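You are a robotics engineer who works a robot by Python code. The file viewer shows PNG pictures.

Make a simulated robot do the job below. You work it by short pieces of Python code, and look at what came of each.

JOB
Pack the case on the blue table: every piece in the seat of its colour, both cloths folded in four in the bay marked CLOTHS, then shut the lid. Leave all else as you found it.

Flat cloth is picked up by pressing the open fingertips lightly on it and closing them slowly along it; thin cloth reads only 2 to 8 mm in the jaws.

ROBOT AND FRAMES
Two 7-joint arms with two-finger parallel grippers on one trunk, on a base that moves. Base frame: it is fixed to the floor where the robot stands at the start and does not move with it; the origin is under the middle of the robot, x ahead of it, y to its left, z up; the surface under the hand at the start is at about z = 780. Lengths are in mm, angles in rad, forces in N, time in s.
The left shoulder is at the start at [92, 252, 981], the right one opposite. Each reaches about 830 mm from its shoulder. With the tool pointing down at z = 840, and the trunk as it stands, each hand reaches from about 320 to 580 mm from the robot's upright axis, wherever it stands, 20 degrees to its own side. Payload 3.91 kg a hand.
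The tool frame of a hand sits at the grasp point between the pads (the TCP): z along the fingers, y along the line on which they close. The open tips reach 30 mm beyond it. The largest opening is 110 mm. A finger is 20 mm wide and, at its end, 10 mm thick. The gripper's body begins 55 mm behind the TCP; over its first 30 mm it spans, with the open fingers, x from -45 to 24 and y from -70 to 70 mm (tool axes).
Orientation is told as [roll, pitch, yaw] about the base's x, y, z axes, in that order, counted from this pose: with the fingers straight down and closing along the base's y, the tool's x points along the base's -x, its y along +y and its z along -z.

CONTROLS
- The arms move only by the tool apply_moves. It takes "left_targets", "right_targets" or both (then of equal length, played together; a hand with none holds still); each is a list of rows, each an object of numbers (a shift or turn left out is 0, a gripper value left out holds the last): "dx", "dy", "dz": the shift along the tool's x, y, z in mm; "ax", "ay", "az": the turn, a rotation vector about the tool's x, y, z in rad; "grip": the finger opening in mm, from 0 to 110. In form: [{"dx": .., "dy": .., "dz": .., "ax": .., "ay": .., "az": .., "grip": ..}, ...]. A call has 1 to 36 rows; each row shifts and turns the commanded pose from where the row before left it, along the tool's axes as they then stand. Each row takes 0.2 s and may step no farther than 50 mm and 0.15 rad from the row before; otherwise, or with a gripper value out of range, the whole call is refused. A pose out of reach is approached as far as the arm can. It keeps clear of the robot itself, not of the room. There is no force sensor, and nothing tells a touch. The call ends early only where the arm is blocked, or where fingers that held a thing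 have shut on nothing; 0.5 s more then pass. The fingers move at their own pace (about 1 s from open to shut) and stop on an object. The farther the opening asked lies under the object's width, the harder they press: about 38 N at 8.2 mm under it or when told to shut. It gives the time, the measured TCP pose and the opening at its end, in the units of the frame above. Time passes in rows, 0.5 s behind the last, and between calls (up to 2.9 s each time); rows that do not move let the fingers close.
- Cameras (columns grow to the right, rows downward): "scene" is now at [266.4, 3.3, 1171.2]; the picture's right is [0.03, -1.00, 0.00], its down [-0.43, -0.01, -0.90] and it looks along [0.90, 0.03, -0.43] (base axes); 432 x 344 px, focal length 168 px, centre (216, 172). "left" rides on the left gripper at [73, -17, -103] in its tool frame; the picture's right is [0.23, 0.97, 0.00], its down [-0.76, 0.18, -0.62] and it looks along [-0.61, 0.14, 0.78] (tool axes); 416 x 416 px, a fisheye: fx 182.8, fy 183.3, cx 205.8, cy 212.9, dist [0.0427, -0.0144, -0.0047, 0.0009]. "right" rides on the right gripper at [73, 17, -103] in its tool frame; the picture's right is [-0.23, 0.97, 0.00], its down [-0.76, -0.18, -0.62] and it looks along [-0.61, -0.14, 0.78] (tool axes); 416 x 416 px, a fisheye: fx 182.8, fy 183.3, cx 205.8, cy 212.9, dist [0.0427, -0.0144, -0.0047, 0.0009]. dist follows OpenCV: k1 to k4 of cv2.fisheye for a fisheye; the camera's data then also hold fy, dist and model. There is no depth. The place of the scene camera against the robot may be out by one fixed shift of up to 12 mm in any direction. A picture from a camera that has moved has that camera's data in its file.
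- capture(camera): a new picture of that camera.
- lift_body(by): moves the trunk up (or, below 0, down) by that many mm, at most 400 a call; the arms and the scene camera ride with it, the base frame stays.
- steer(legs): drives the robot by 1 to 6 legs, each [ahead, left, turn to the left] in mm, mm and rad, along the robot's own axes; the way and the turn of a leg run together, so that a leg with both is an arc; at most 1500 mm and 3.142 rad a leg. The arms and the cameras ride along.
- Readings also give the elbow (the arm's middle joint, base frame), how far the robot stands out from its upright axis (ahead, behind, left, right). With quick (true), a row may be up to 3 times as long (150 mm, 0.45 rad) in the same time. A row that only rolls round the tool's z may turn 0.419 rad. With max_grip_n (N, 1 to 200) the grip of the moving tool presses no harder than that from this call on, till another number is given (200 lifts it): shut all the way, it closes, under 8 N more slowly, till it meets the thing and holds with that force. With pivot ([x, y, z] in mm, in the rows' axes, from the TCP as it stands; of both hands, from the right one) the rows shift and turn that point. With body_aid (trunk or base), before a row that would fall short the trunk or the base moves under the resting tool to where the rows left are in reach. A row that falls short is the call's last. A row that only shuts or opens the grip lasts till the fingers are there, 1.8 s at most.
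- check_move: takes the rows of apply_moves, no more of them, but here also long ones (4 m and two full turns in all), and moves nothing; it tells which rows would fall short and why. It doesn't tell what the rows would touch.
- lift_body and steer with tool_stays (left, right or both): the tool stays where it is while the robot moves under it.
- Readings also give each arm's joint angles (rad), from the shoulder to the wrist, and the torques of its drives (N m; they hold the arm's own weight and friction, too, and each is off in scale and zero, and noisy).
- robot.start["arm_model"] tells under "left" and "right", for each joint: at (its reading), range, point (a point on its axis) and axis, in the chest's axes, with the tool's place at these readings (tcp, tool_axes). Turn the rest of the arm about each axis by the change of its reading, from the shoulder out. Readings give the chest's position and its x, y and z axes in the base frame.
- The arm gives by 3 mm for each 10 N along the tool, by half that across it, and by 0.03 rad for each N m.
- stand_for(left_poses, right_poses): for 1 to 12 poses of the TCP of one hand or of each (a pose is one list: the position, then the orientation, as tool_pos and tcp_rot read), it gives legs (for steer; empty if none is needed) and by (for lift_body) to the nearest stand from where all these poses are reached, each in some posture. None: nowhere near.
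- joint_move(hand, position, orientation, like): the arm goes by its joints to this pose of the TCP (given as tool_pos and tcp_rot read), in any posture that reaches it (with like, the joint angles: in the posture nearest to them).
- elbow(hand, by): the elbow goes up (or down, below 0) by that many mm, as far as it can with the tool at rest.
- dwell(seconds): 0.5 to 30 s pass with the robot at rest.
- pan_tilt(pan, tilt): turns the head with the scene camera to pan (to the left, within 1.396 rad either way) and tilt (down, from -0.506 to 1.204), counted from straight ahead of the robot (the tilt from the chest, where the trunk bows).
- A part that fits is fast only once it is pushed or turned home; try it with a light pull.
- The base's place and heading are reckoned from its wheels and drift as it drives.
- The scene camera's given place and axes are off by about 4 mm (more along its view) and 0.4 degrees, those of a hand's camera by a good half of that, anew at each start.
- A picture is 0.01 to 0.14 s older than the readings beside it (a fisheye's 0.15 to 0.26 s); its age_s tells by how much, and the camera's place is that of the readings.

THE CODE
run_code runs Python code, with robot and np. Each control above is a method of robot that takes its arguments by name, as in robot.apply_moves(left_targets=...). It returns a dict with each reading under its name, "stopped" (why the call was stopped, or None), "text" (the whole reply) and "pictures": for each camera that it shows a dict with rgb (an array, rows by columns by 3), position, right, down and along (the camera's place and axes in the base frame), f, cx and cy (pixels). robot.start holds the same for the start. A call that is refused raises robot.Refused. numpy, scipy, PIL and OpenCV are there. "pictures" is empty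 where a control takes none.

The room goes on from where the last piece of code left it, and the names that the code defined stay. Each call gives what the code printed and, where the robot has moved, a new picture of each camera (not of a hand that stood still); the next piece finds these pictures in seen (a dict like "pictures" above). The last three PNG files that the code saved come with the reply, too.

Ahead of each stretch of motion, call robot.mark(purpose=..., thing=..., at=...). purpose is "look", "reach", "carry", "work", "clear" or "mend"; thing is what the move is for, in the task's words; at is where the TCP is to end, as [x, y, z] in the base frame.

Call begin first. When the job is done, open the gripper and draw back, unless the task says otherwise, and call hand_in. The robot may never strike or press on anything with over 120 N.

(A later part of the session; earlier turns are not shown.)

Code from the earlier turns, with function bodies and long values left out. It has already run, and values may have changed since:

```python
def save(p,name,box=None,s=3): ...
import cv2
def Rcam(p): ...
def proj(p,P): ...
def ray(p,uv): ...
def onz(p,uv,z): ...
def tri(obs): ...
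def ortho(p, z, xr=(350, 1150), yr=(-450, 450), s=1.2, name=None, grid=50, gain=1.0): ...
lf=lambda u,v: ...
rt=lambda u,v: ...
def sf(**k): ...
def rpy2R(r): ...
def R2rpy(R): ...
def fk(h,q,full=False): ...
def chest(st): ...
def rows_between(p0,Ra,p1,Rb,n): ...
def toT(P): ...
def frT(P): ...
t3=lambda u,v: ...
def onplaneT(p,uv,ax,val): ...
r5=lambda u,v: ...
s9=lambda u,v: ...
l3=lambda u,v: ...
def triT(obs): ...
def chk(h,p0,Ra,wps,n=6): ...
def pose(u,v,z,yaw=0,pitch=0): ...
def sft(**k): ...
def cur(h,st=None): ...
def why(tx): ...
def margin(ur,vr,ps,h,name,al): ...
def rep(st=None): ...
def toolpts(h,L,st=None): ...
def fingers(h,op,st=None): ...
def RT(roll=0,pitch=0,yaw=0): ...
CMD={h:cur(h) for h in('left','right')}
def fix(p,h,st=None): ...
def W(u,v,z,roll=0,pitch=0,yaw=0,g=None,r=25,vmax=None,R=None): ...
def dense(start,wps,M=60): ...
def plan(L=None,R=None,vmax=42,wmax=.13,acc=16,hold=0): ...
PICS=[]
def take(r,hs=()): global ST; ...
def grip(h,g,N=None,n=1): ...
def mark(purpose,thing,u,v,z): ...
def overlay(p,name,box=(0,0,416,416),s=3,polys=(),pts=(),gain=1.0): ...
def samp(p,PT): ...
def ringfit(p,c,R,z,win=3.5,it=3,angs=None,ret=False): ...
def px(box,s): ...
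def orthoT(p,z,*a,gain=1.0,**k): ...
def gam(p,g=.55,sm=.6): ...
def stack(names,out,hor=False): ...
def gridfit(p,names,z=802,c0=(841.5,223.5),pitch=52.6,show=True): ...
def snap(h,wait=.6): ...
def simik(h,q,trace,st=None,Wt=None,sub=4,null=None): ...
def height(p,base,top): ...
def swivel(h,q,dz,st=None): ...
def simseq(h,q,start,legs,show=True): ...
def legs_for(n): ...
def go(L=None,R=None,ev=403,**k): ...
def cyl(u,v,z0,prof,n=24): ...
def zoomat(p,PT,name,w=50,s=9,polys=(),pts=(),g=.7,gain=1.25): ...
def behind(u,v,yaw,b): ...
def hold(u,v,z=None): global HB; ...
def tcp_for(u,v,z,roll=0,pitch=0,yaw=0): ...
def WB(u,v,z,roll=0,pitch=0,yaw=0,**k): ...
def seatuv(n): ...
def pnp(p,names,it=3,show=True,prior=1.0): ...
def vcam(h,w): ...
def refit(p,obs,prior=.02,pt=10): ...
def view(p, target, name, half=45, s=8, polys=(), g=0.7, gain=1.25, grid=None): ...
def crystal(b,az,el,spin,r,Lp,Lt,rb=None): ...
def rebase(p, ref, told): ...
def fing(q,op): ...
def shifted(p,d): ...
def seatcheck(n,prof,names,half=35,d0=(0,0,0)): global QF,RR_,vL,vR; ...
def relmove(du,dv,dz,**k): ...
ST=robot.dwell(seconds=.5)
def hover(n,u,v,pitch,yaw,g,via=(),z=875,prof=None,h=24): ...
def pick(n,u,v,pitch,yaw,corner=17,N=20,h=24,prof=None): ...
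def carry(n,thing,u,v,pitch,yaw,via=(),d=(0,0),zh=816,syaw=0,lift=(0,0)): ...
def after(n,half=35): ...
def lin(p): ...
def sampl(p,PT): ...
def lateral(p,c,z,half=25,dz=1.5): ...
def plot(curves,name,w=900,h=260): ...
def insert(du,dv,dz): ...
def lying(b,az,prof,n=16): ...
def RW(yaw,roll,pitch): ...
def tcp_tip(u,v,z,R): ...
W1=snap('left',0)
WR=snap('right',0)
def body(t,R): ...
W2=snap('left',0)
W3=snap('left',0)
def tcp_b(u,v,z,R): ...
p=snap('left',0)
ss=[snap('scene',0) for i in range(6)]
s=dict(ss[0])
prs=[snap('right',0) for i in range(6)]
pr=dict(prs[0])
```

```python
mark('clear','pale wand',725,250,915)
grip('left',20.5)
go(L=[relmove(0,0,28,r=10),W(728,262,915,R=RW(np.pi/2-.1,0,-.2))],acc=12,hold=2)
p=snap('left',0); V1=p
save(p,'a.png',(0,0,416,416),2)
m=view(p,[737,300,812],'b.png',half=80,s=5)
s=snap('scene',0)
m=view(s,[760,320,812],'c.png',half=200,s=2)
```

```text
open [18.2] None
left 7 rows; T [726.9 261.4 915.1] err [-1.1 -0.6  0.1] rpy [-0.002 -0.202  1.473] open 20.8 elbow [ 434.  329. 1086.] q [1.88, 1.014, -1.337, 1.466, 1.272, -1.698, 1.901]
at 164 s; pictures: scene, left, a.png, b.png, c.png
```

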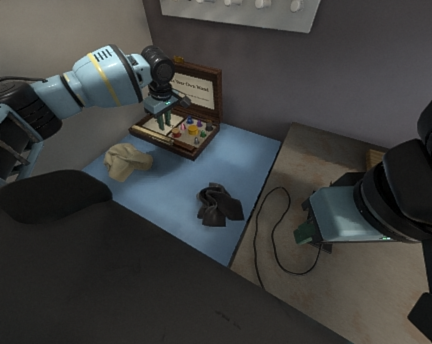

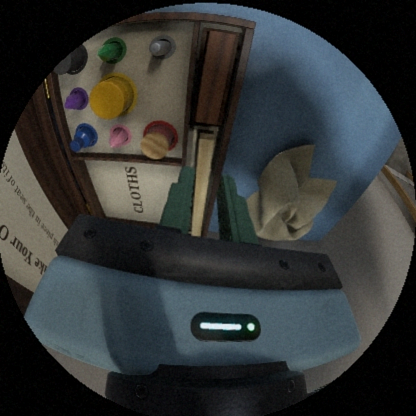

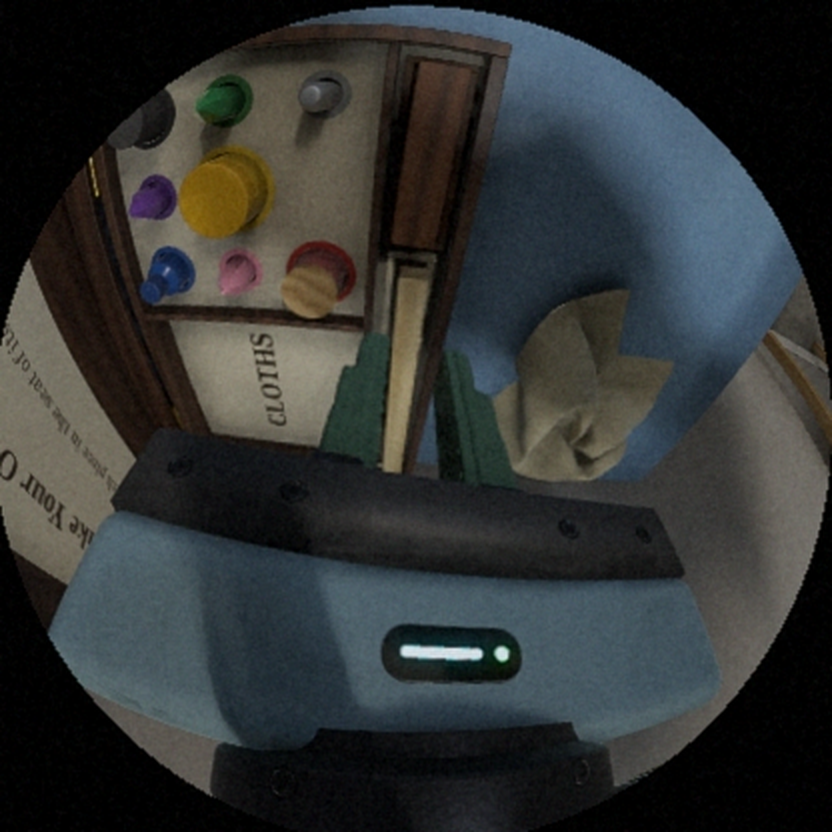

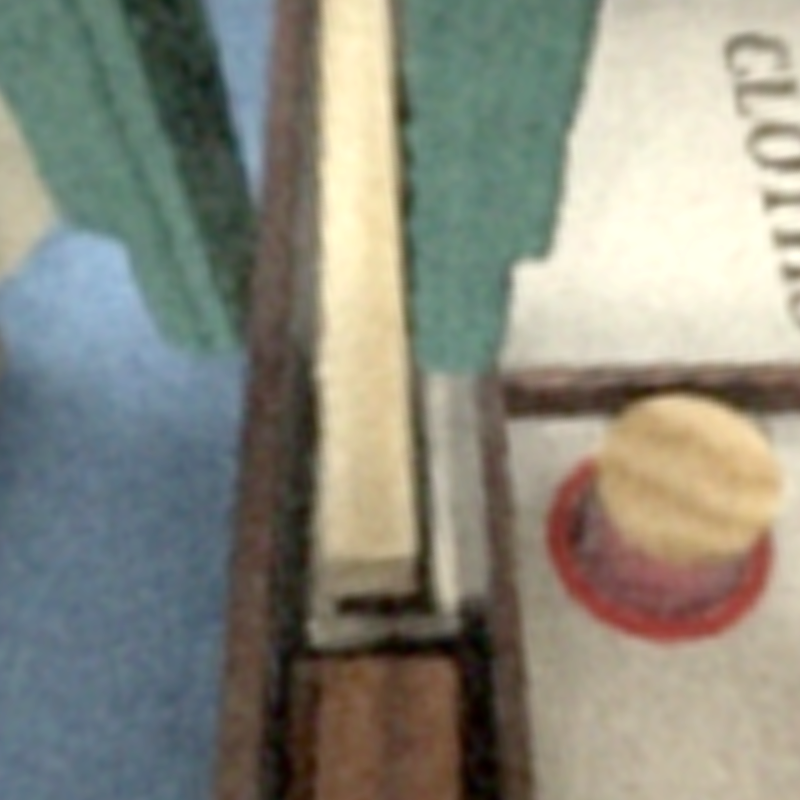

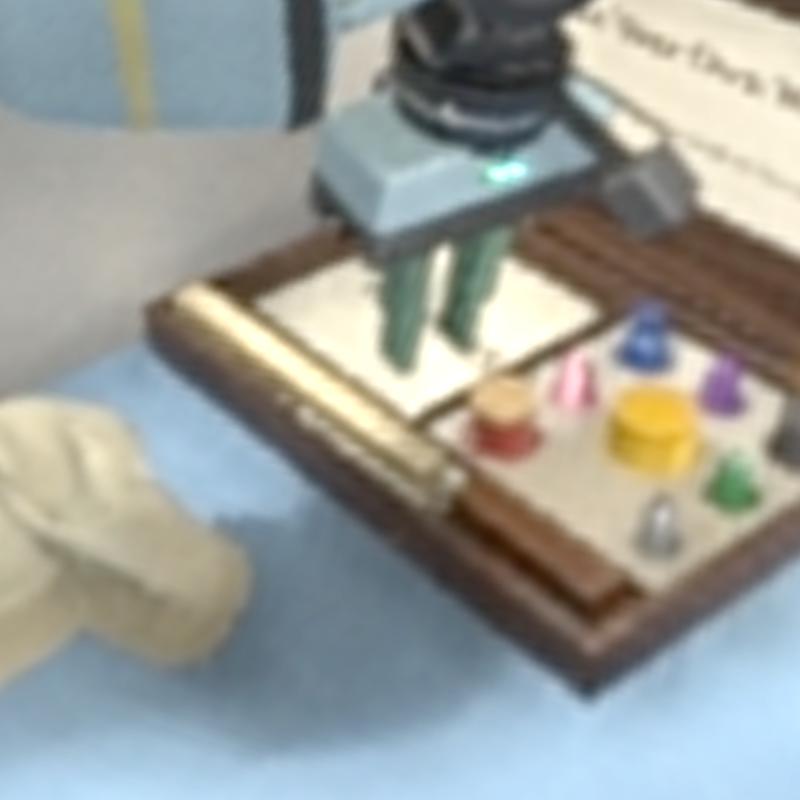

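```python
def avg(h,n=6):
    ps=[snap(h,0) for i in range(n)]
    if h!='scene': del PICS[-n+1:]
    q=dict(ps[0]); q['rgb']=np.mean([x['rgb'] for x in ps],0).round().astype('uint8'); return q
V1=avg('left',8)
orthoT(V1,821,(700,780),(240,490),4,'a.png',gain=1.8,grid=20)
view(V1,[580,370,795],'b.png',half=130,s=3.5,g=.7,gain=1.6)
orthoT(V1,785,(450,700),(230,490),3.5,'c.png',gain=2,grid=50)
```

```text
at 164 s; pictures: a.png, b.png, c.png
```

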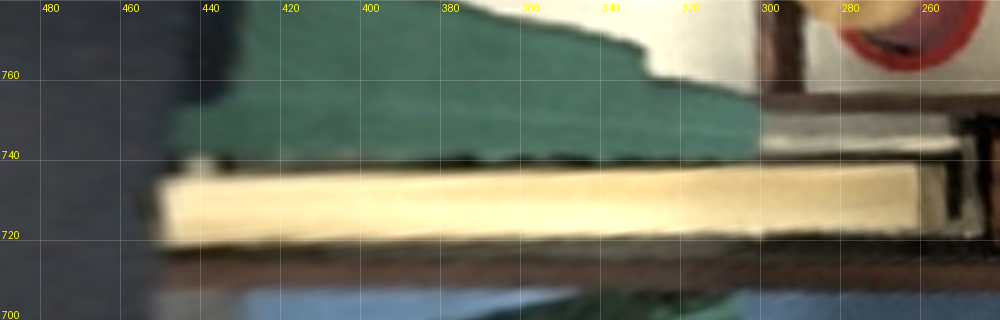

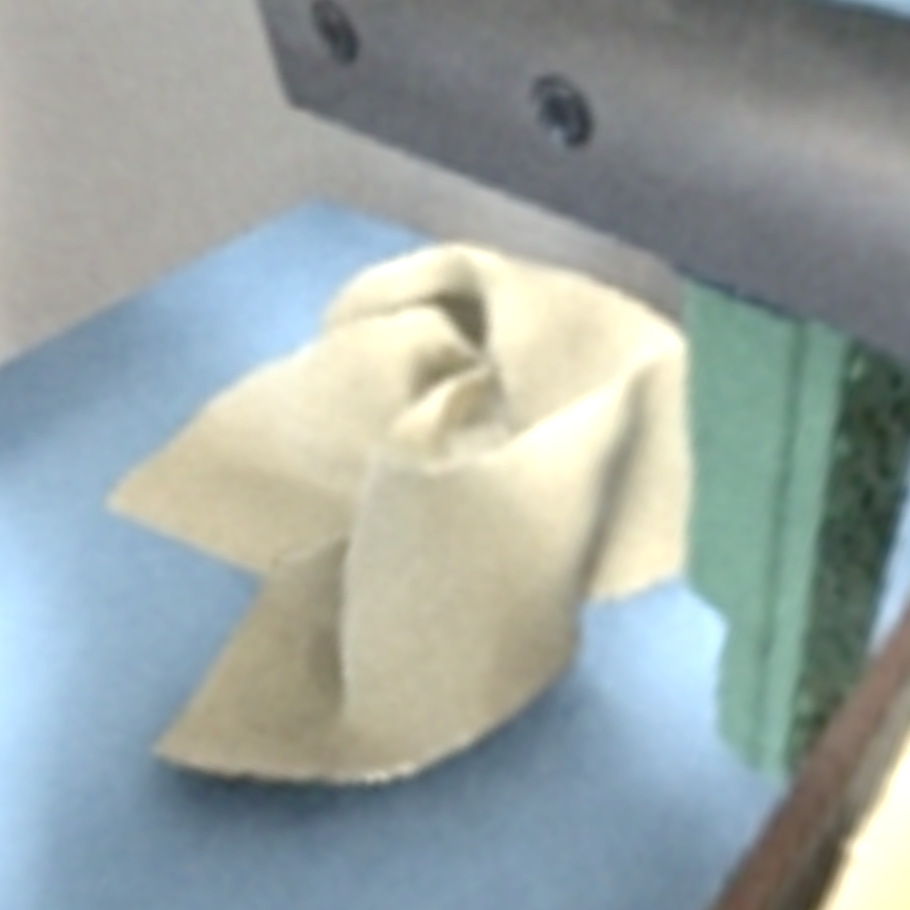

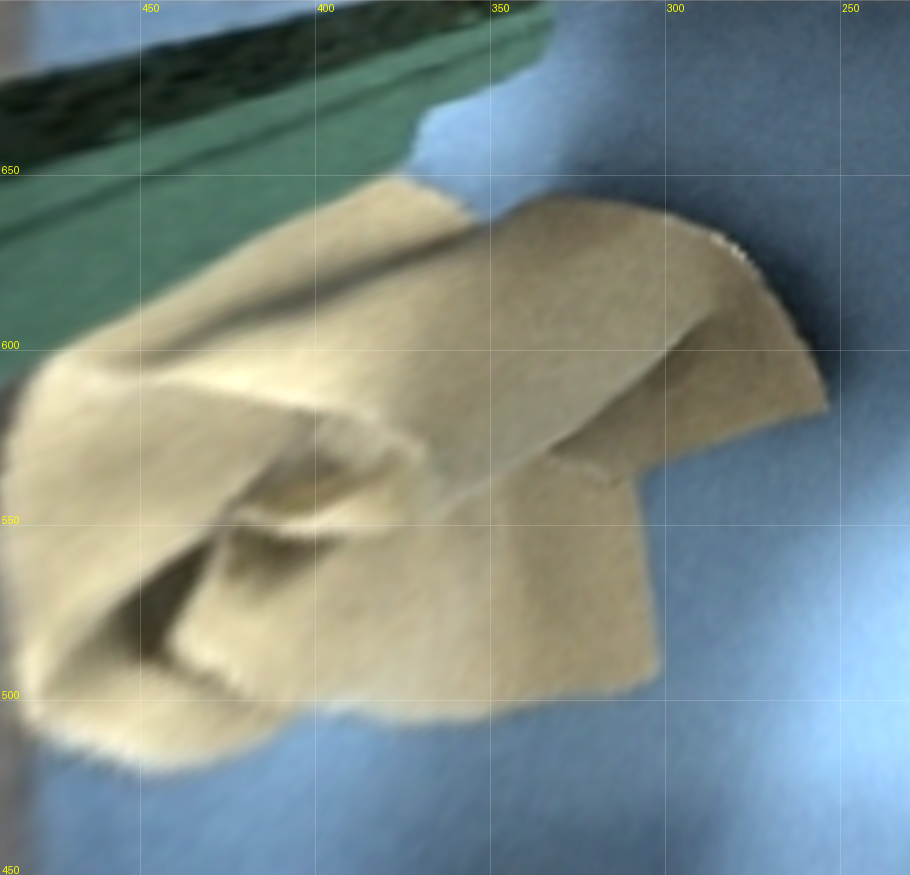

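```python
print(toT(V1['position']))
view(V1,[733,275,812],'a.png',half=35,s=12,g=.6,gain=1.5)
view(V1,[730,400,815],'b.png',half=55,s=8,g=.7,gain=1.2)
S1=avg('scene',4)
view(S1,[735,370,815],'c.png',half=110,s=4,g=.7,gain=1.2)
```

```text
[ 734.498  168.48  1001.493]
at 164 s; pictures: a.png, b.png, c.png
```

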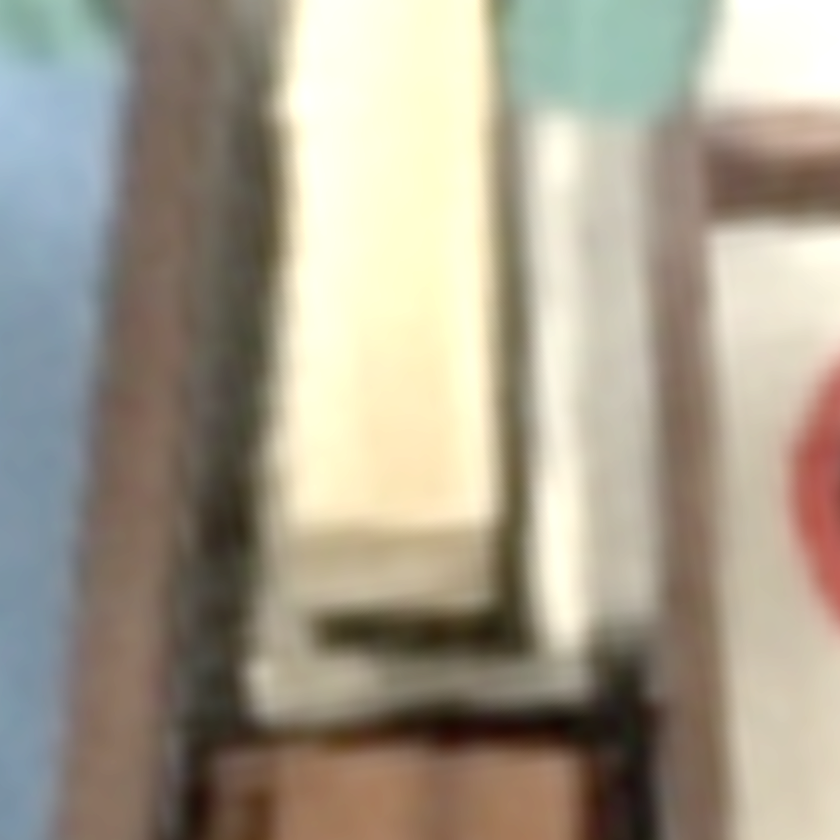

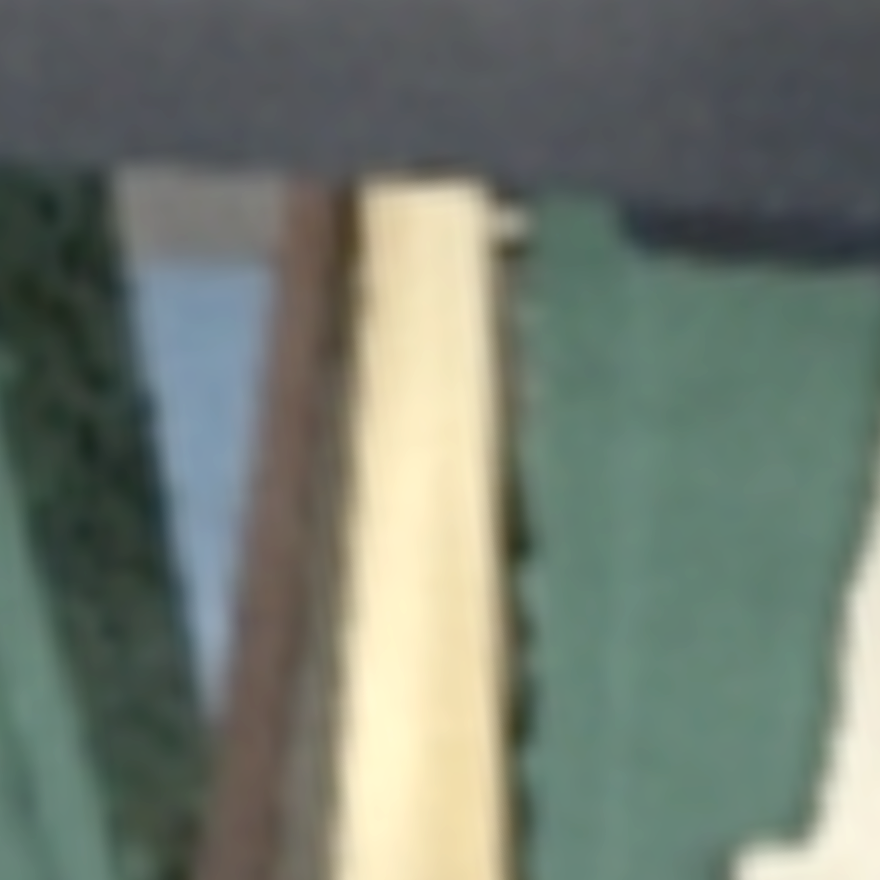

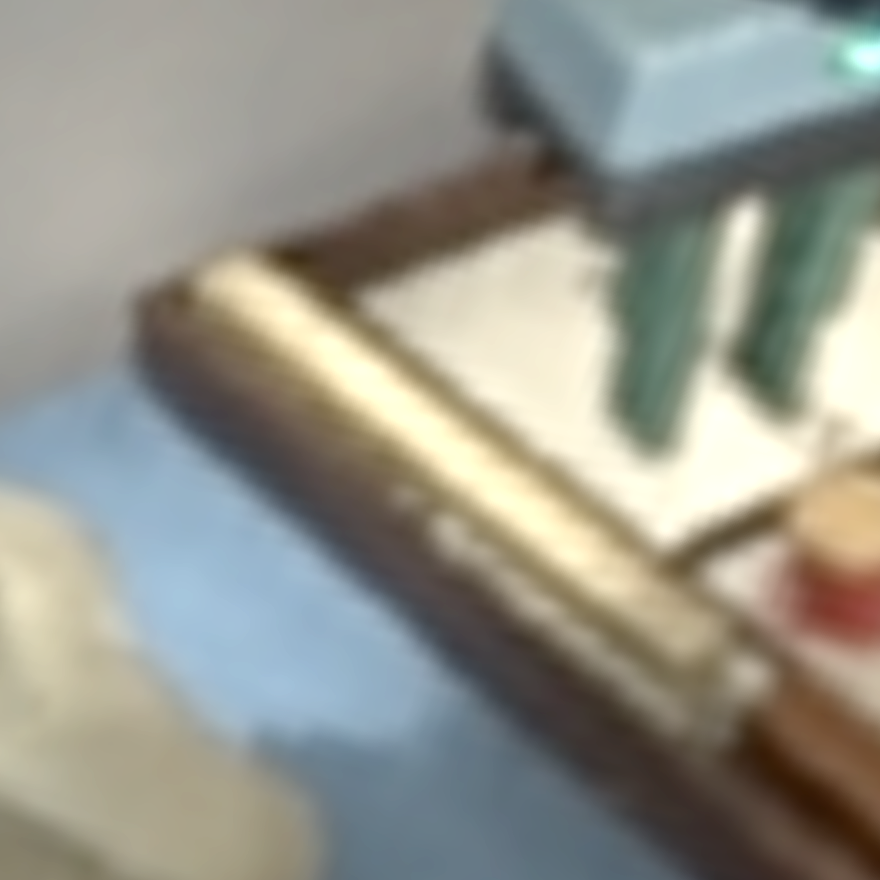

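```python
for i,(h,q) in enumerate(PICS):
    t=toT(q['position'])
    if h=='left' and t[1]>60 and t[0]>560: print(i,t.round(),toT(q['position']+q['along']*100).round()-t.round())
def prof(p,z,v,u0=700,u1=765,dv=4):
    us=np.arange(u0,u1,.25); out=[]
    for d in np.linspace(-dv,dv,5):
        P=np.array([frT([u,v+d,z]) for u in us]); uv=proj(p,P).astype('float32')
        out.append(cv2.remap(p['rgb'].astype('float32'),uv[None,:,0],uv[None,:,1],cv2.INTER_CUBIC)[0])
    return us,np.mean(out,0)
def edges(us,c,th=2.0):
    g=np.gradient(c.mean(1),us); o=[]
    for i in range(1,len(g)-1):
        if abs(g[i])>th and abs(g[i])>=abs(g[i-1]) and abs(g[i])>abs(g[i+1]): o.append((round(float(us[i]),1),round(float(g[i]))))
    return o
for v in [270,290,320,350,380,410,435]:
    print(v,'z821',edges(*prof(V1,821,v)))
for v in [150,200,250,270,320,380,410]:
    print(v,'z817.6',edges(*prof(V1,817.6,v),1.2))
for v in [262,270,290]:
    print(v,'z808',edges(*prof(V1,808,v,dv=2),1.5))
```

```text
0 [753.  75. 952.] [ 79.  10. -61.]
1 [749.  75. 905.] [ 79.   9. -61.]
2 [749.  76. 905.] [ 79.   8. -61.]
3 [716. 305. 941.] [ 14. -78. -61.]
4 [721. 303. 930.] [ 14. -78. -61.]
5 [721. 303. 930.] [ 14. -78. -61.]
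6 [721. 301. 982.] [ 14. -78. -61.]
10 [742. 152. 952.] [ 76.  14. -65.]
11 [742. 152. 931.] [ 75.  15. -64.]
12 [742. 152. 976.] [ 75.  15. -64.]
15 [742. 152. 976.] [ 75.  15. -64.]
16 [684. 152. 887.] [ 97.  15. -21.]
17 [684. 152. 887.] [ 97.  15. -21.]
19 [691. 153. 872.] [ 97.  14. -21.]
21 [820. 187. 988.] [ -2. -15. -99.]
24 [821. 187. 974.] [ -2. -14. -99.]
28 [741. 205. 952.] [ 75.  14. -65.]
31 [705. 210. 988.] [ 78.  14. -61.]
36 [782. 257. 939.] [ 83.  14. -53.]
38 [780. 254. 927.] [ 84.  14. -52.]
40 [779. 254. 913.] [ 84.  14. -53.]
45 [742. 256. 963.] [ 75.  14. -65.]
47 [742. 256. 941.] [ 75.  14. -65.]
49 [743. 255. 927.] [ 75.  14. -64.]
54 [785. 203. 942.] [ 81.  14. -57.]
56 [783. 202. 931.] [ 81.  15. -56.]
61 [780. 151. 947.] [ 81.  14. -57.]
63 [781. 150. 932.] [ 81.  15. -57.]
68 [701. 255. 961.] [ 68.  15. -71.]
70 [703. 257. 953.] [ 68.  14. -72.]
75 [703. 256. 975.] [ 68.  15. -71.]
77 [708. 257. 973.] [ 65.  14. -75.]
83 [740. 186. 979.] [ 16. -14. -97.]
85 [743. 188. 970.] [ 16. -14. -98.]
87 [ 737.  189. 1023.] [ 17. -14. -98.]
93 [752. 168. 941.] [-13.  81. -57.]
94 [753. 166. 923.] [-14.  81. -57.]
95 [753. 166. 923.] [-14.  81. -57.]
96 [753. 166. 917.] [-13.  82. -57.]
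97 [753. 167. 916.] [-14.  81. -57.]
105 [ 734.  168. 1001.] [ -6.  77. -64.]
106 [ 734.  168. 1001.] [ -6.  77. -64.]
270 z821 [(706.8, -11), (711.0, 2), (713.5, -5), (716.2, -5), (721.5, 30), (725.8, -2), (728.2, -5), (736.0, 7), (739.0, -42), (742.5, 36), (745.5, -18), (751.8, -23), (754.5, 4), (757.0, 20), (758.8, -3), (762.5, -10), (763.5, -10)]
290 z821 [(706.8, -15), (713.2, -2), (716.5, -4), (719.2, -3), (722.0, 40), (725.0, -2), (726.8, -4), (735.2, 5), (738.5, -37), (741.8, 29), (745.8, -13), (749.2, 3), (751.2, -16), (752.2, -9), (755.0, 2), (757.2, 4)]
320 z821 [(701.2, -11), (704.8, -5), (707.2, 9), (713.2, -2), (715.5, 8), (721.8, 38), (729.0, -4), (730.5, -4), (734.5, 3), (735.8, 3), (737.8, -49), (740.2, 13), (746.8, 3), (749.2, -2), (756.2, -3), (757.8, -6), (760.2, 42), (762.8, 3)]
350 z821 [(705.0, 19), (708.2, -12), (713.2, -4), (716.2, 8), (718.2, -3), (721.0, 38), (728.8, -5), (729.8, -5), (734.5, 4), (737.0, -39), (741.2, 14), (743.5, -2), (749.0, 4), (751.8, -2), (752.2, -2)]
380 z821 [(707.5, -12), (713.5, -5), (715.8, 4), (719.8, 23), (720.8, 29), (724.2, 3), (725.2, 3), (728.8, -4), (729.8, -4), (733.5, 5), (736.5, -41), (737.5, -34), (740.2, 17), (751.0, 2), (754.8, -2)]
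410 z821 [(707.8, -9), (713.8, -6), (720.0, 34), (722.8, 3), (724.5, 3), (725.2, 3), (729.8, -3), (732.8, 3), (736.2, -35), (738.5, 3), (740.0, 6)]
435 z821 [(707.8, -5), (715.2, -7), (718.8, 34), (725.0, 5), (731.2, 3), (734.5, -20), (735.8, -24), (737.5, -13), (739.5, -4), (753.5, -4), (755.2, -4), (756.5, -3), (757.0, -3)]
150 z817.6 [(700.2, 2), (703.8, 2), (705.5, -37), (707.0, 9), (711.2, 2), (712.8, -41), (714.8, 11), (715.5, 10), (717.5, 10), (720.5, 8), (724.5, -3), (727.2, -3), (728.8, -1), (730.5, 2), (731.8, 3), (734.0, -4), (734.8, -1), (736.0, 2), (737.0, 2), (739.8, -3), (742.8, -14), (744.8, 10), (747.2, -2), (748.8, 9), (751.0, -19), (752.2, 19), (755.5, -8), (756.8, 16), (758.8, 2), (761.5, 2)]
200 z817.6 [(705.5, -5), (710.0, -2), (712.8, -10), (715.5, -6), (717.5, 7), (719.8, -3), (721.5, 13), (724.8, 2), (729.5, -3), (730.2, -2), (734.5, 3), (737.2, 1), (744.0, -18), (748.8, 2), (751.2, 9), (754.8, -2), (757.0, 23), (761.8, 5)]
250 z817.6 [(702.5, -2), (706.5, -7), (710.0, 2), (713.2, -8), (715.8, -5), (718.0, -2), (720.8, 24), (722.5, -5), (725.0, -7), (726.0, -4), (727.2, -2), (729.0, -4), (729.8, -3), (730.5, -4), (732.8, -2), (733.8, -2), (739.8, 2), (742.2, 13), (743.2, 14), (746.2, -20), (749.2, -2), (751.0, 6), (756.8, 25), (758.5, 1), (763.8, 3)]
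270 z817.6 [(706.2, -11), (709.2, 2), (710.8, 2), (713.0, -5), (714.5, 1), (715.8, -5), (721.0, 27), (721.8, 26), (725.8, -2), (728.5, -4), (736.5, 6), (739.0, -41), (742.5, 35), (745.8, -19), (748.2, 2), (752.0, -21), (755.0, 4), (757.5, 18), (759.2, -2), (763.0, -14), (764.2, -9)]
320 z817.6 [(701.0, -13), (704.5, -4), (706.8, 6), (712.8, -2), (715.2, 8), (721.5, 34), (723.8, -2), (728.0, -3), (729.2, -3), (730.5, -4), (735.0, 4), (737.8, -49), (740.5, 13), (743.2, -1), (746.8, 4), (749.5, -3), (753.8, -1), (755.5, -2), (757.2, -5), (760.5, 37), (762.8, -2), (764.0, -2)]
380 z817.6 [(707.0, -11), (713.5, -4), (715.5, 4), (717.0, -2), (719.5, 27), (720.5, 26), (724.2, 3), (729.0, -4), (730.2, -4), (732.8, 4), (733.8, 5), (736.5, -42), (740.8, 17), (742.5, 6), (745.5, -1), (751.0, 2), (755.2, -2)]
410 z817.6 [(706.0, -8), (707.5, -9), (713.0, -4), (719.8, 31), (722.8, 3), (724.8, 3), (730.0, -2), (731.8, 2), (734.5, -13), (736.2, -33), (739.0, 5), (740.0, 7), (742.5, -2), (744.0, -3), (751.8, 2), (752.5, 2), (758.0, -1)]
262 z808 [(704.8, -11), (706.2, 2), (712.2, -7), (714.8, -3), (720.2, 17), (722.5, 4), (729.0, -2), (734.0, -3), (734.8, -2), (736.2, -2), (738.8, -18), (742.2, 36), (743.2, 38), (746.5, -20), (748.8, 2), (750.5, 4), (752.5, -20), (755.8, 3), (758.0, 19), (759.2, 6), (760.2, 2), (763.8, -2)]
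270 z808 [(704.8, -9), (707.8, 2), (712.2, -5), (714.5, -6), (720.2, 21), (721.8, 22), (725.5, -3), (728.8, -3), (735.2, 3), (737.0, 7), (739.2, -38), (740.0, -35), (742.5, 46), (744.5, -4), (746.5, -23), (749.0, 3), (753.0, -17), (755.2, 3), (756.5, 6), (757.8, 13), (758.8, 12), (762.2, -2), (764.0, -20)]
290 z808 [(704.5, -12), (709.8, 2), (711.5, -4), (715.0, -3), (717.5, -2), (721.0, 36), (721.8, 30), (724.2, -4), (725.8, -3), (727.0, -4), (732.5, -2), (736.0, 8), (738.2, -31), (739.5, -34), (742.8, 32), (744.2, 8), (746.8, -11), (751.0, 5), (752.8, -23), (755.0, 2), (756.0, -2), (756.8, 6), (758.2, 33), (760.0, -6), (764.5, 2)]
at 164 s; pictures: none, as the robot has not moved
```

```python
names=[]
for i,z in [(87,808),(93,808),(95,808),(97,821),(98,821)]:
    if i<len(PICS) and PICS[i][0]=='left':
        orthoT(PICS[i][1],z,(700,770),(240,490),4,f'o{i}.png',gain=2,grid=20); names.append(f'o{i}.png')
stack(names,'a.png',False)
print(names,[ (i,PICS[i][0]) for i in range(96,len(PICS))])
```

```text
['o87.png', 'o93.png', 'o95.png', 'o97.png'] [(96, 'left'), (97, 'left'), (98, 'right'), (99, 'right'), (100, 'right'), (101, 'right'), (102, 'right'), (103, 'right'), (104, 'right'), (105, 'left'), (106, 'left')]
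at 164 s; pictures: a.png
```

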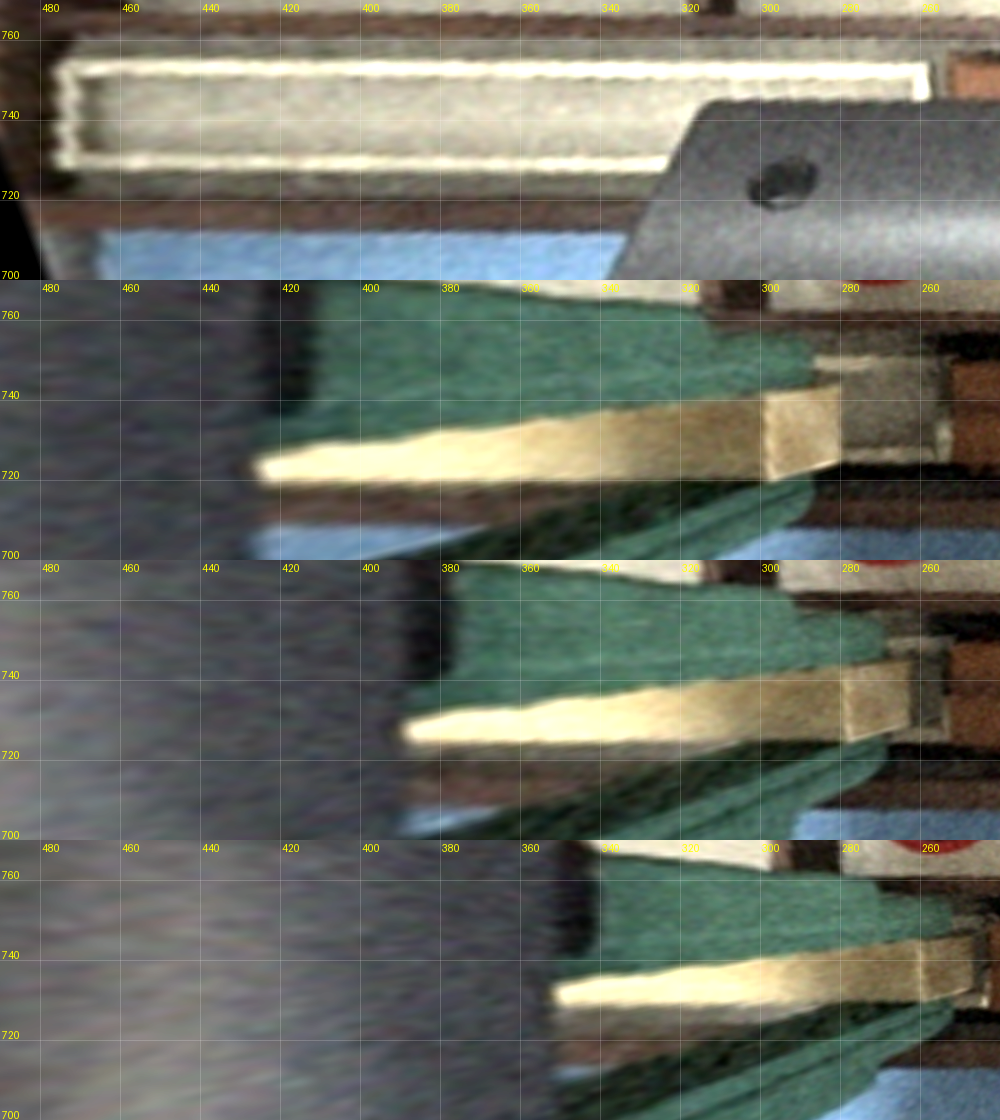

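```python
mark('mend','pale wand',705,402,875)
Rp=RW(np.pi/2,0,-.3)
pl=[W(712,360,905,R=Rp,g=36),W(705,402,875,R=Rp)]
go(L=pl,dry=True)
```

```text
left elbow maxv 352.0 minz 1081.0 end [ 397.  352. 1081.] margin 0.32 j 6 [ 1.82  1.14 -1.38  1.25  1.19 -1.54  1.7 ]
6 rows; every row is in reach
at 164 s; pictures: scene
```

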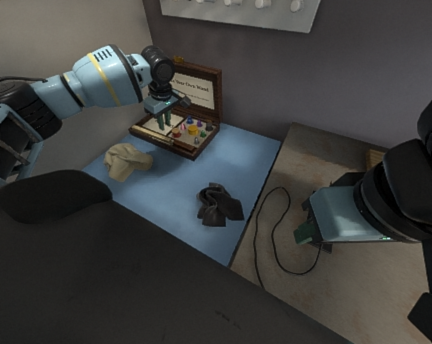

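```python
go(L=pl,hold=2)
V2=avg('left',6)
print(toT(V2['position']))
save(V2,'a.png',(0,0,416,416),2)
orthoT(V2,821,(695,770),(300,495),5,'b.png',gain=1.8,grid=20)
for v in [330,350,380,410,435,450]:
    print(v,'z821',edges(*prof(V2,821,v),3))
```

```text
left 8 rows; T [703.8 401.6 875.2] err [-1.2 -0.4  0.2] rpy [ 0.003 -0.302  1.572] open 35.8 elbow [ 397.  352. 1080.] q [1.801, 1.138, -1.361, 1.257, 1.176, -1.546, 1.705]
[721.038 301.761 951.926]
330 z821 [(706.2, -19), (713.0, -10), (714.0, 15), (714.8, -21), (716.2, 4), (719.8, 34), (721.2, 24), (727.0, -4), (729.0, -4), (737.2, -56), (740.8, 53), (742.0, -6), (744.0, -23), (746.0, -3), (748.8, -12), (750.0, -7), (751.0, 3), (754.8, 19), (758.5, 4)]
350 z821 [(706.5, -18), (712.8, -3), (714.0, 9), (715.2, -20), (719.8, 45), (723.0, 3), (728.2, -4), (736.8, -49), (740.8, 39), (742.2, -3), (743.8, -13), (748.8, -15), (750.8, 7), (753.5, -4), (755.0, 28), (758.8, 4), (760.2, 5), (763.8, 3)]
380 z821 [(706.5, -13), (713.0, -5), (715.2, -8), (718.2, -5), (719.8, 41), (722.8, 3), (724.0, 4), (729.5, -4), (736.2, -44), (741.0, 37), (744.2, -21), (749.0, -10), (751.0, 6), (753.5, -5), (755.0, 19), (756.8, 5), (757.5, 4), (759.2, 3), (761.0, 3)]
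410 z821 [(707.0, -27), (713.2, -5), (715.5, -11), (719.2, 34), (723.0, 4), (733.2, 4), (735.8, -45), (737.8, 4), (741.0, 40), (742.5, -5), (744.5, -21), (749.5, -11), (751.5, 5), (755.0, 31), (758.8, 4), (760.0, 5), (760.8, 6), (761.8, 4)]
435 z821 [(706.8, -17), (712.0, -3), (714.8, 4), (719.0, 16), (723.0, -9), (729.0, 4), (737.2, -5), (739.0, 9), (740.2, 13), (741.2, 16), (743.2, -5), (744.5, -12), (749.5, -19), (751.2, 5), (755.2, 19), (757.8, -3), (763.5, 4)]
450 z821 [(707.0, -5), (715.0, -12), (718.8, 51), (720.5, -9), (723.0, -28), (725.5, 4), (747.2, -6), (748.2, -11), (751.0, 6), (755.2, -3)]
at 165 s; pictures: scene, left, a.png, b.png
```

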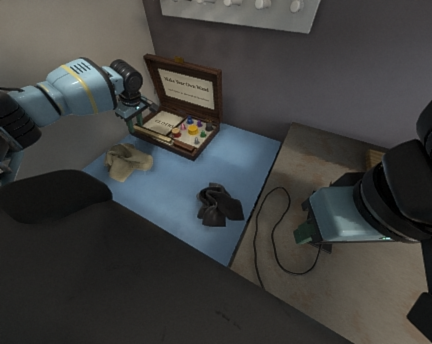

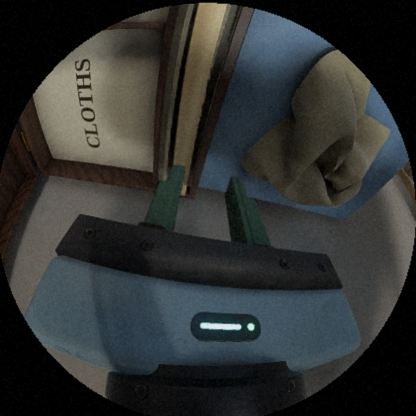

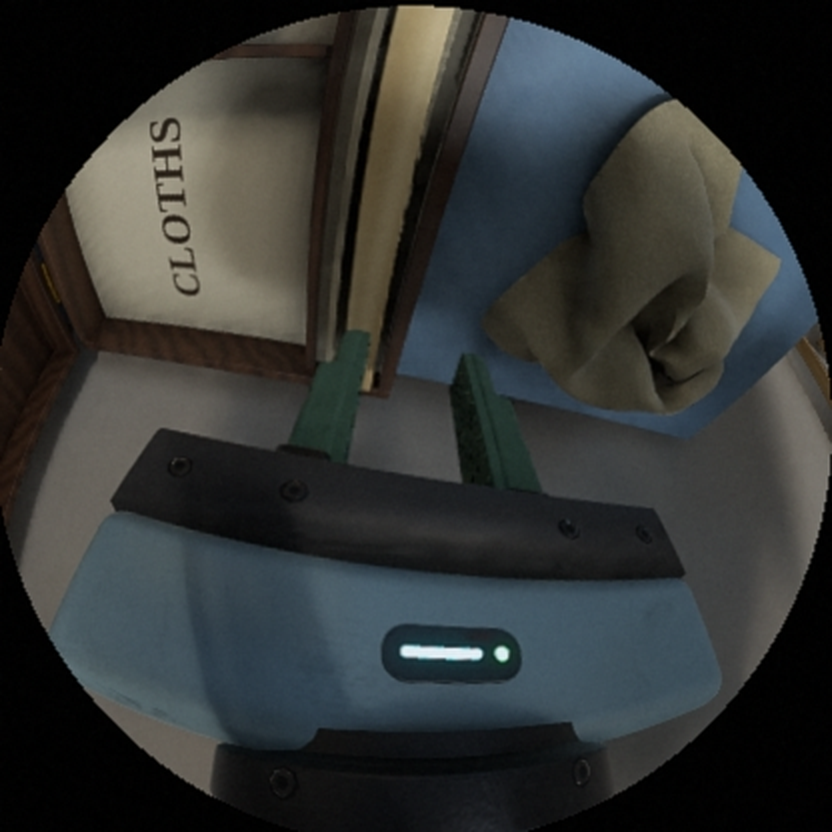

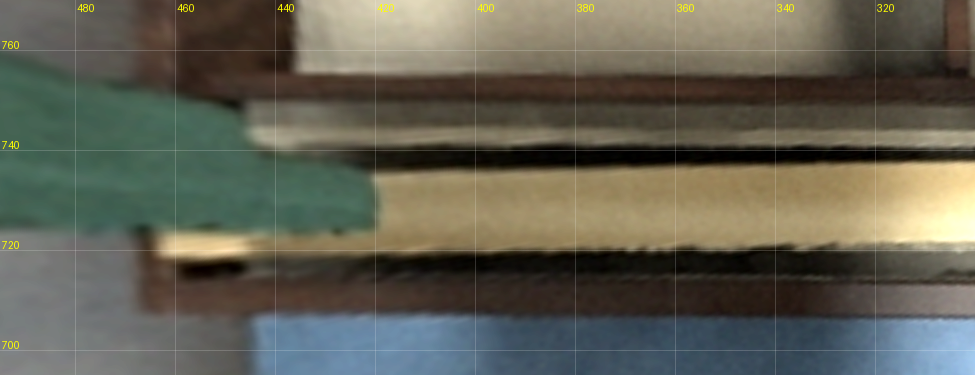

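```python
mark('mend','pale wand',704,402,852)
go(L=[relmove(-.4,0,-15,r=1),relmove(-.4,0,-22.5,vmax=4)],acc=6,vmax=15,hold=1)
V3=avg('left',4)
orthoT(V3,821,(695,770),(320,495),5,'b.png',gain=1.8,grid=20)
```

```text
left 5 rows; T [703.8 401.9 854.9] err [-0.8 -0.1  2.4] rpy [ 0.    -0.303  1.574] open 35.8 elbow [ 398.  350. 1076.] q [1.799, 1.131, -1.421, 1.241, 1.19, -1.487, 1.721]
at 166 s; pictures: scene, left, b.png
```

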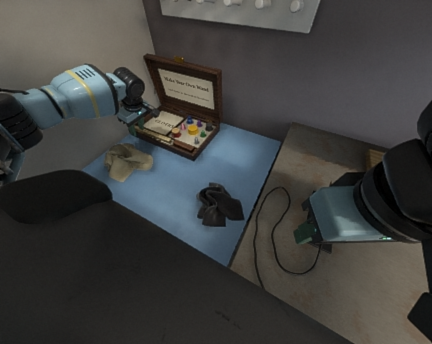

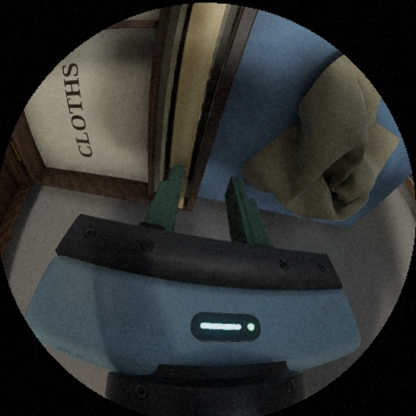

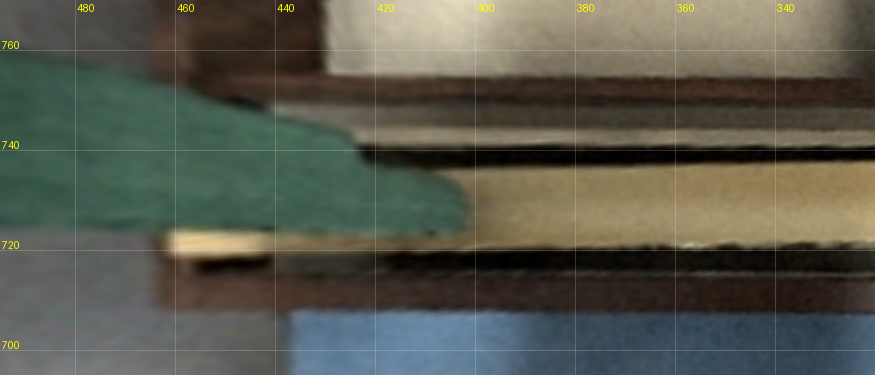

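```python
go(L=[relmove(4.8,-2,0)],acc=2,vmax=2.5,hold=2)
V4=avg('left',4)
orthoT(V4,821,(695,770),(320,495),5,'b.png',gain=1.8,grid=20)
for v in [330,350,380,395,450]:
    print(v,'z821',edges(*prof(V4,821,v),8))
```

```text
left 5 rows; T [707.9 400.1 855.1] err [-1.5  0.1  2.6] rpy [-0.002 -0.304  1.575] open 35.8 elbow [ 402.  348. 1076.] q [1.801, 1.117, -1.417, 1.225, 1.187, -1.489, 1.719]
330 z821 [(707.0, -19), (714.5, 15), (715.8, -23), (720.5, 37), (721.8, 47), (737.8, -62), (741.0, 59), (744.2, -28), (749.0, -16), (755.0, 25)]
350 z821 [(707.2, -20), (714.5, 20), (715.8, -23), (720.8, 48), (737.5, -56), (741.2, 48), (744.2, -19), (749.2, -15), (755.0, 35)]
380 z821 [(707.2, -17), (713.8, -8), (714.8, 10), (716.0, -16), (720.8, 41), (736.8, -43), (741.2, 42), (744.5, -16), (749.5, -17), (755.2, 25)]
395 z821 [(707.2, -29), (715.0, 13), (716.0, -20), (720.2, 42), (736.8, -41), (741.2, 38), (744.8, -20), (749.5, -16), (751.2, 8), (755.5, 31)]
450 z821 [(708.0, -13), (714.8, -12), (719.8, 53), (727.2, -44)]
at 167 s; pictures: scene, left, b.png
```

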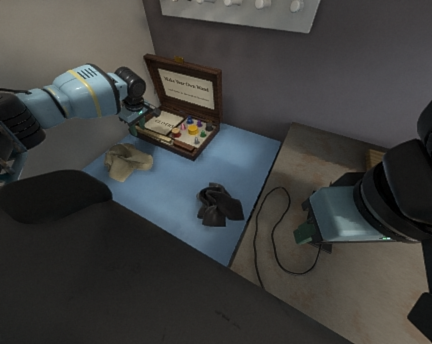

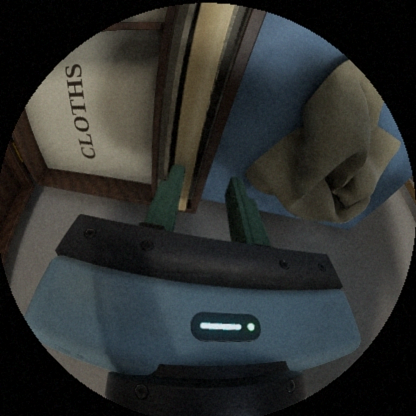

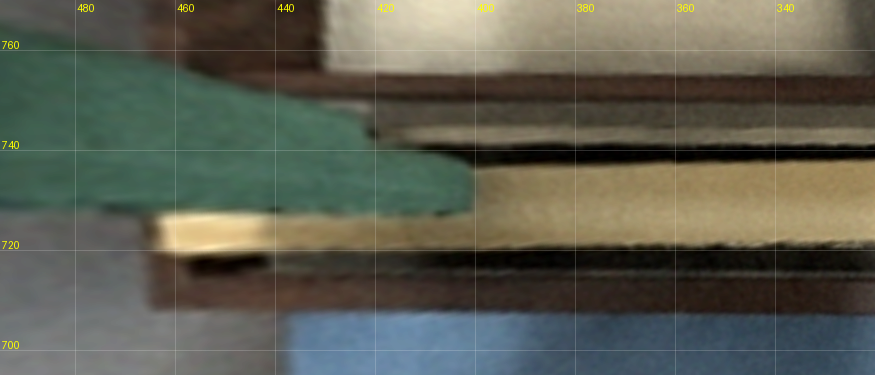

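```python
mark('mend','pale wand',697,374,851)
go(L=[W(709,400,861,R=Rp,r=3),W(689.5,378,861,R=Rp,r=3),W(689.5,377.5,851.2,R=Rp,vmax=5)],acc=8,vmax=20,hold=1)
V5=avg('left',4)
orthoT(V5,821,(695,770),(290,495),5,'b.png',gain=1.8,grid=20)
```

```text
left 7 rows; T [688.5 377.5 851.4] err [-1.  -0.   0.2] rpy [ 0.002 -0.304  1.572] open 35.8 elbow [ 386.  358. 1076.] q [1.772, 1.173, -1.41, 1.388, 1.183, -1.513, 1.82]
at 169 s; pictures: scene, left, b.png
```

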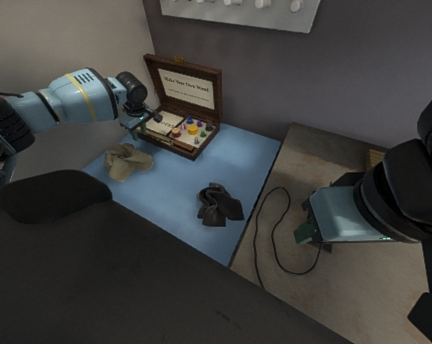

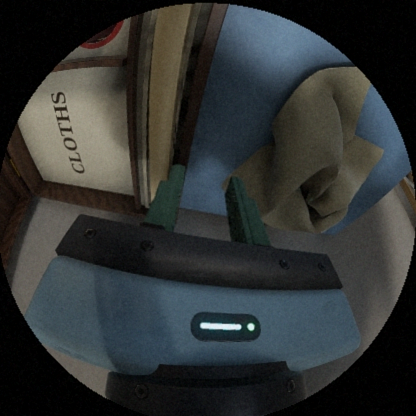

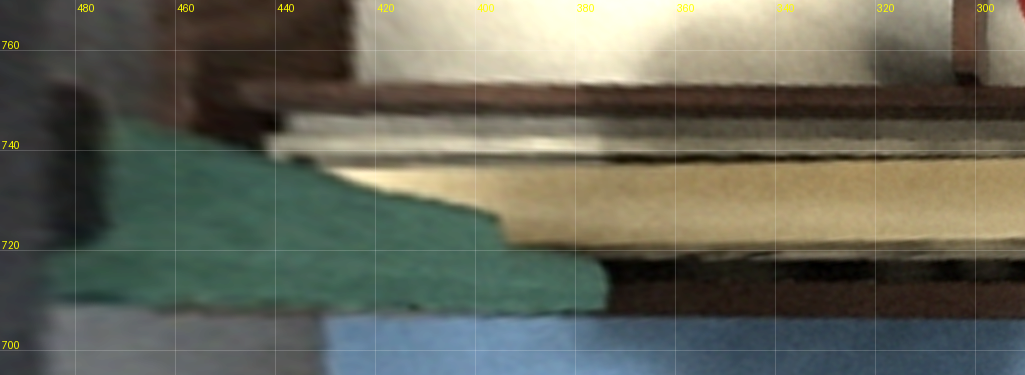

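```python
go(L=[relmove(6.8,-3.5,0)],acc=2,vmax=3,hold=2)
V6=avg('left',4)
orthoT(V6,821,(695,770),(290,495),5,'b.png',gain=1.8,grid=20)
for v in [300,330,350,365]:
    print(v,'z821',edges(*prof(V5,821,v),8)); print(v,'now ',edges(*prof(V6,821,v),8))
```

```text
left 5 rows; T [695.8 373.7 851.3] err [-0.5 -0.3  0.1] rpy [ 0.002 -0.304  1.572] open 35.8 elbow [ 392.  354. 1074.] q [1.775, 1.148, -1.407, 1.361, 1.18, -1.517, 1.817]
300 z821 [(706.0, -25), (713.0, -9), (713.8, -11), (718.2, 42), (720.2, 11), (722.2, 43), (723.2, -8), (738.2, -57), (739.0, 36), (741.8, -19), (746.0, -24), (748.8, 10), (755.5, 10)]
300 now  [(707.2, -24), (714.8, -10), (719.8, 49), (726.8, 9), (728.5, 26), (729.5, -12), (742.5, -55), (743.5, 24), (747.8, -20), (756.8, 10)]
330 z821 [(706.2, -19), (713.8, -12), (718.2, 49), (719.8, -23), (721.8, 39), (737.8, -62), (739.0, 56), (742.2, -21), (746.2, -19), (749.0, 11), (753.0, 46)]
330 now  [(707.2, -19), (714.5, -9), (719.8, 40), (722.2, 13), (723.8, -8), (725.5, 8), (728.2, 17), (742.2, -41), (743.8, 17), (748.0, -17), (750.5, 9), (754.5, 42)]
350 z821 [(706.5, -23), (718.0, 20), (720.0, 10), (721.5, 28), (737.5, -49), (739.0, 40), (742.2, -16), (746.2, -21), (749.0, 10), (753.0, 46)]
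350 now  [(707.5, -22), (714.8, -8), (715.2, -8), (720.0, 32), (725.0, 11), (742.0, -29), (748.0, -16), (750.8, 11), (754.8, 40)]
365 z821 [(706.5, -24), (718.0, 29), (721.2, 24), (737.2, -43), (739.2, 47), (742.2, -20), (746.2, -18), (749.2, 12), (753.0, 54)]
365 now  [(707.5, -35), (719.8, 17), (721.8, 8), (724.2, 9), (728.2, 16), (741.8, -24), (742.2, -24), (748.2, -15), (750.8, 10), (754.5, 54)]
at 170 s; pictures: scene, left, b.png
```

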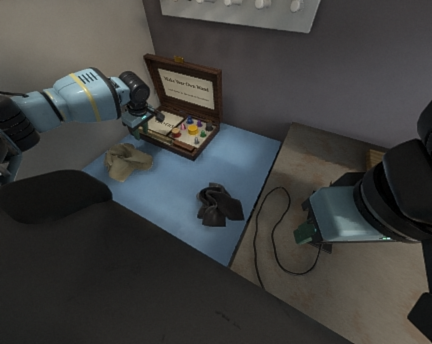

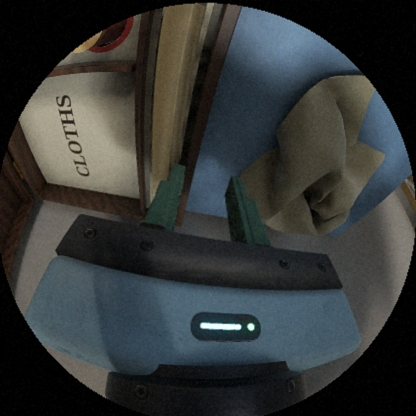

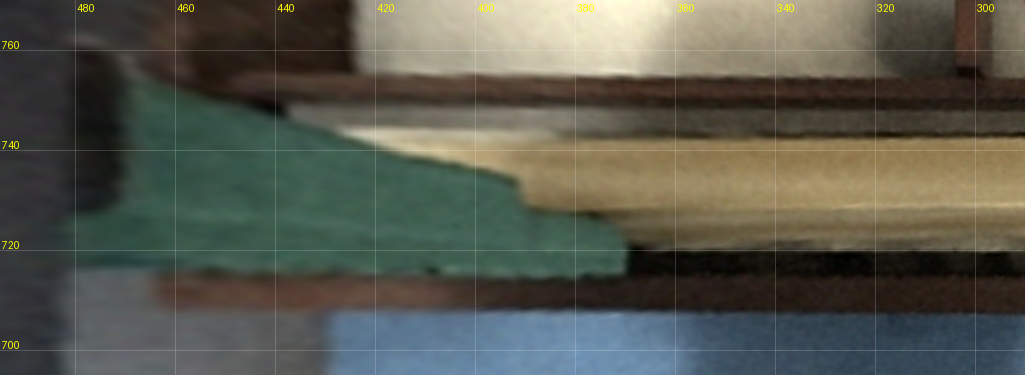

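```python
go(L=[relmove(1.0,0,-1,r=1),relmove(1.2,0,-5.5)],acc=2,vmax=3,hold=2)
V7=avg('left',4)
orthoT(V7,821,(695,770),(290,495),5,'b.png',gain=1.8,grid=20)
for v in [300,330,350,365]:
    print(v,'now ',edges(*prof(V7,821,v),8))
```

```text
left 4 rows; T [696.9 372.9 846. ] err [-0.6 -1.1  0.3] rpy [ 0.002 -0.304  1.572] open 35.8 elbow [ 394.  352. 1072.] q [1.766, 1.141, -1.408, 1.354, 1.176, -1.506, 1.82]
300 now  [(706.5, -23), (713.5, 10), (714.2, -21), (719.2, 52), (722.8, -40), (725.0, 22), (726.5, 53), (742.0, -60), (743.0, 16), (747.0, -21), (749.5, 10), (756.2, 9)]
330 now  [(706.8, -21), (714.5, -14), (719.5, 38), (723.0, -37), (725.0, 34), (726.8, 33), (742.2, -42), (747.2, -13), (749.8, 13), (753.8, 48)]
350 now  [(707.0, -25), (719.8, 29), (723.0, -26), (725.2, 9), (727.0, 38), (742.5, -45), (747.5, -13), (750.0, 11), (754.0, 48)]
365 now  [(707.0, -36), (714.0, -9), (716.0, 18), (719.2, 15), (723.5, -10), (727.0, 21), (742.5, -37), (747.5, -13), (750.5, 10), (754.0, 60)]
at 171 s; pictures: scene, left, b.png
```

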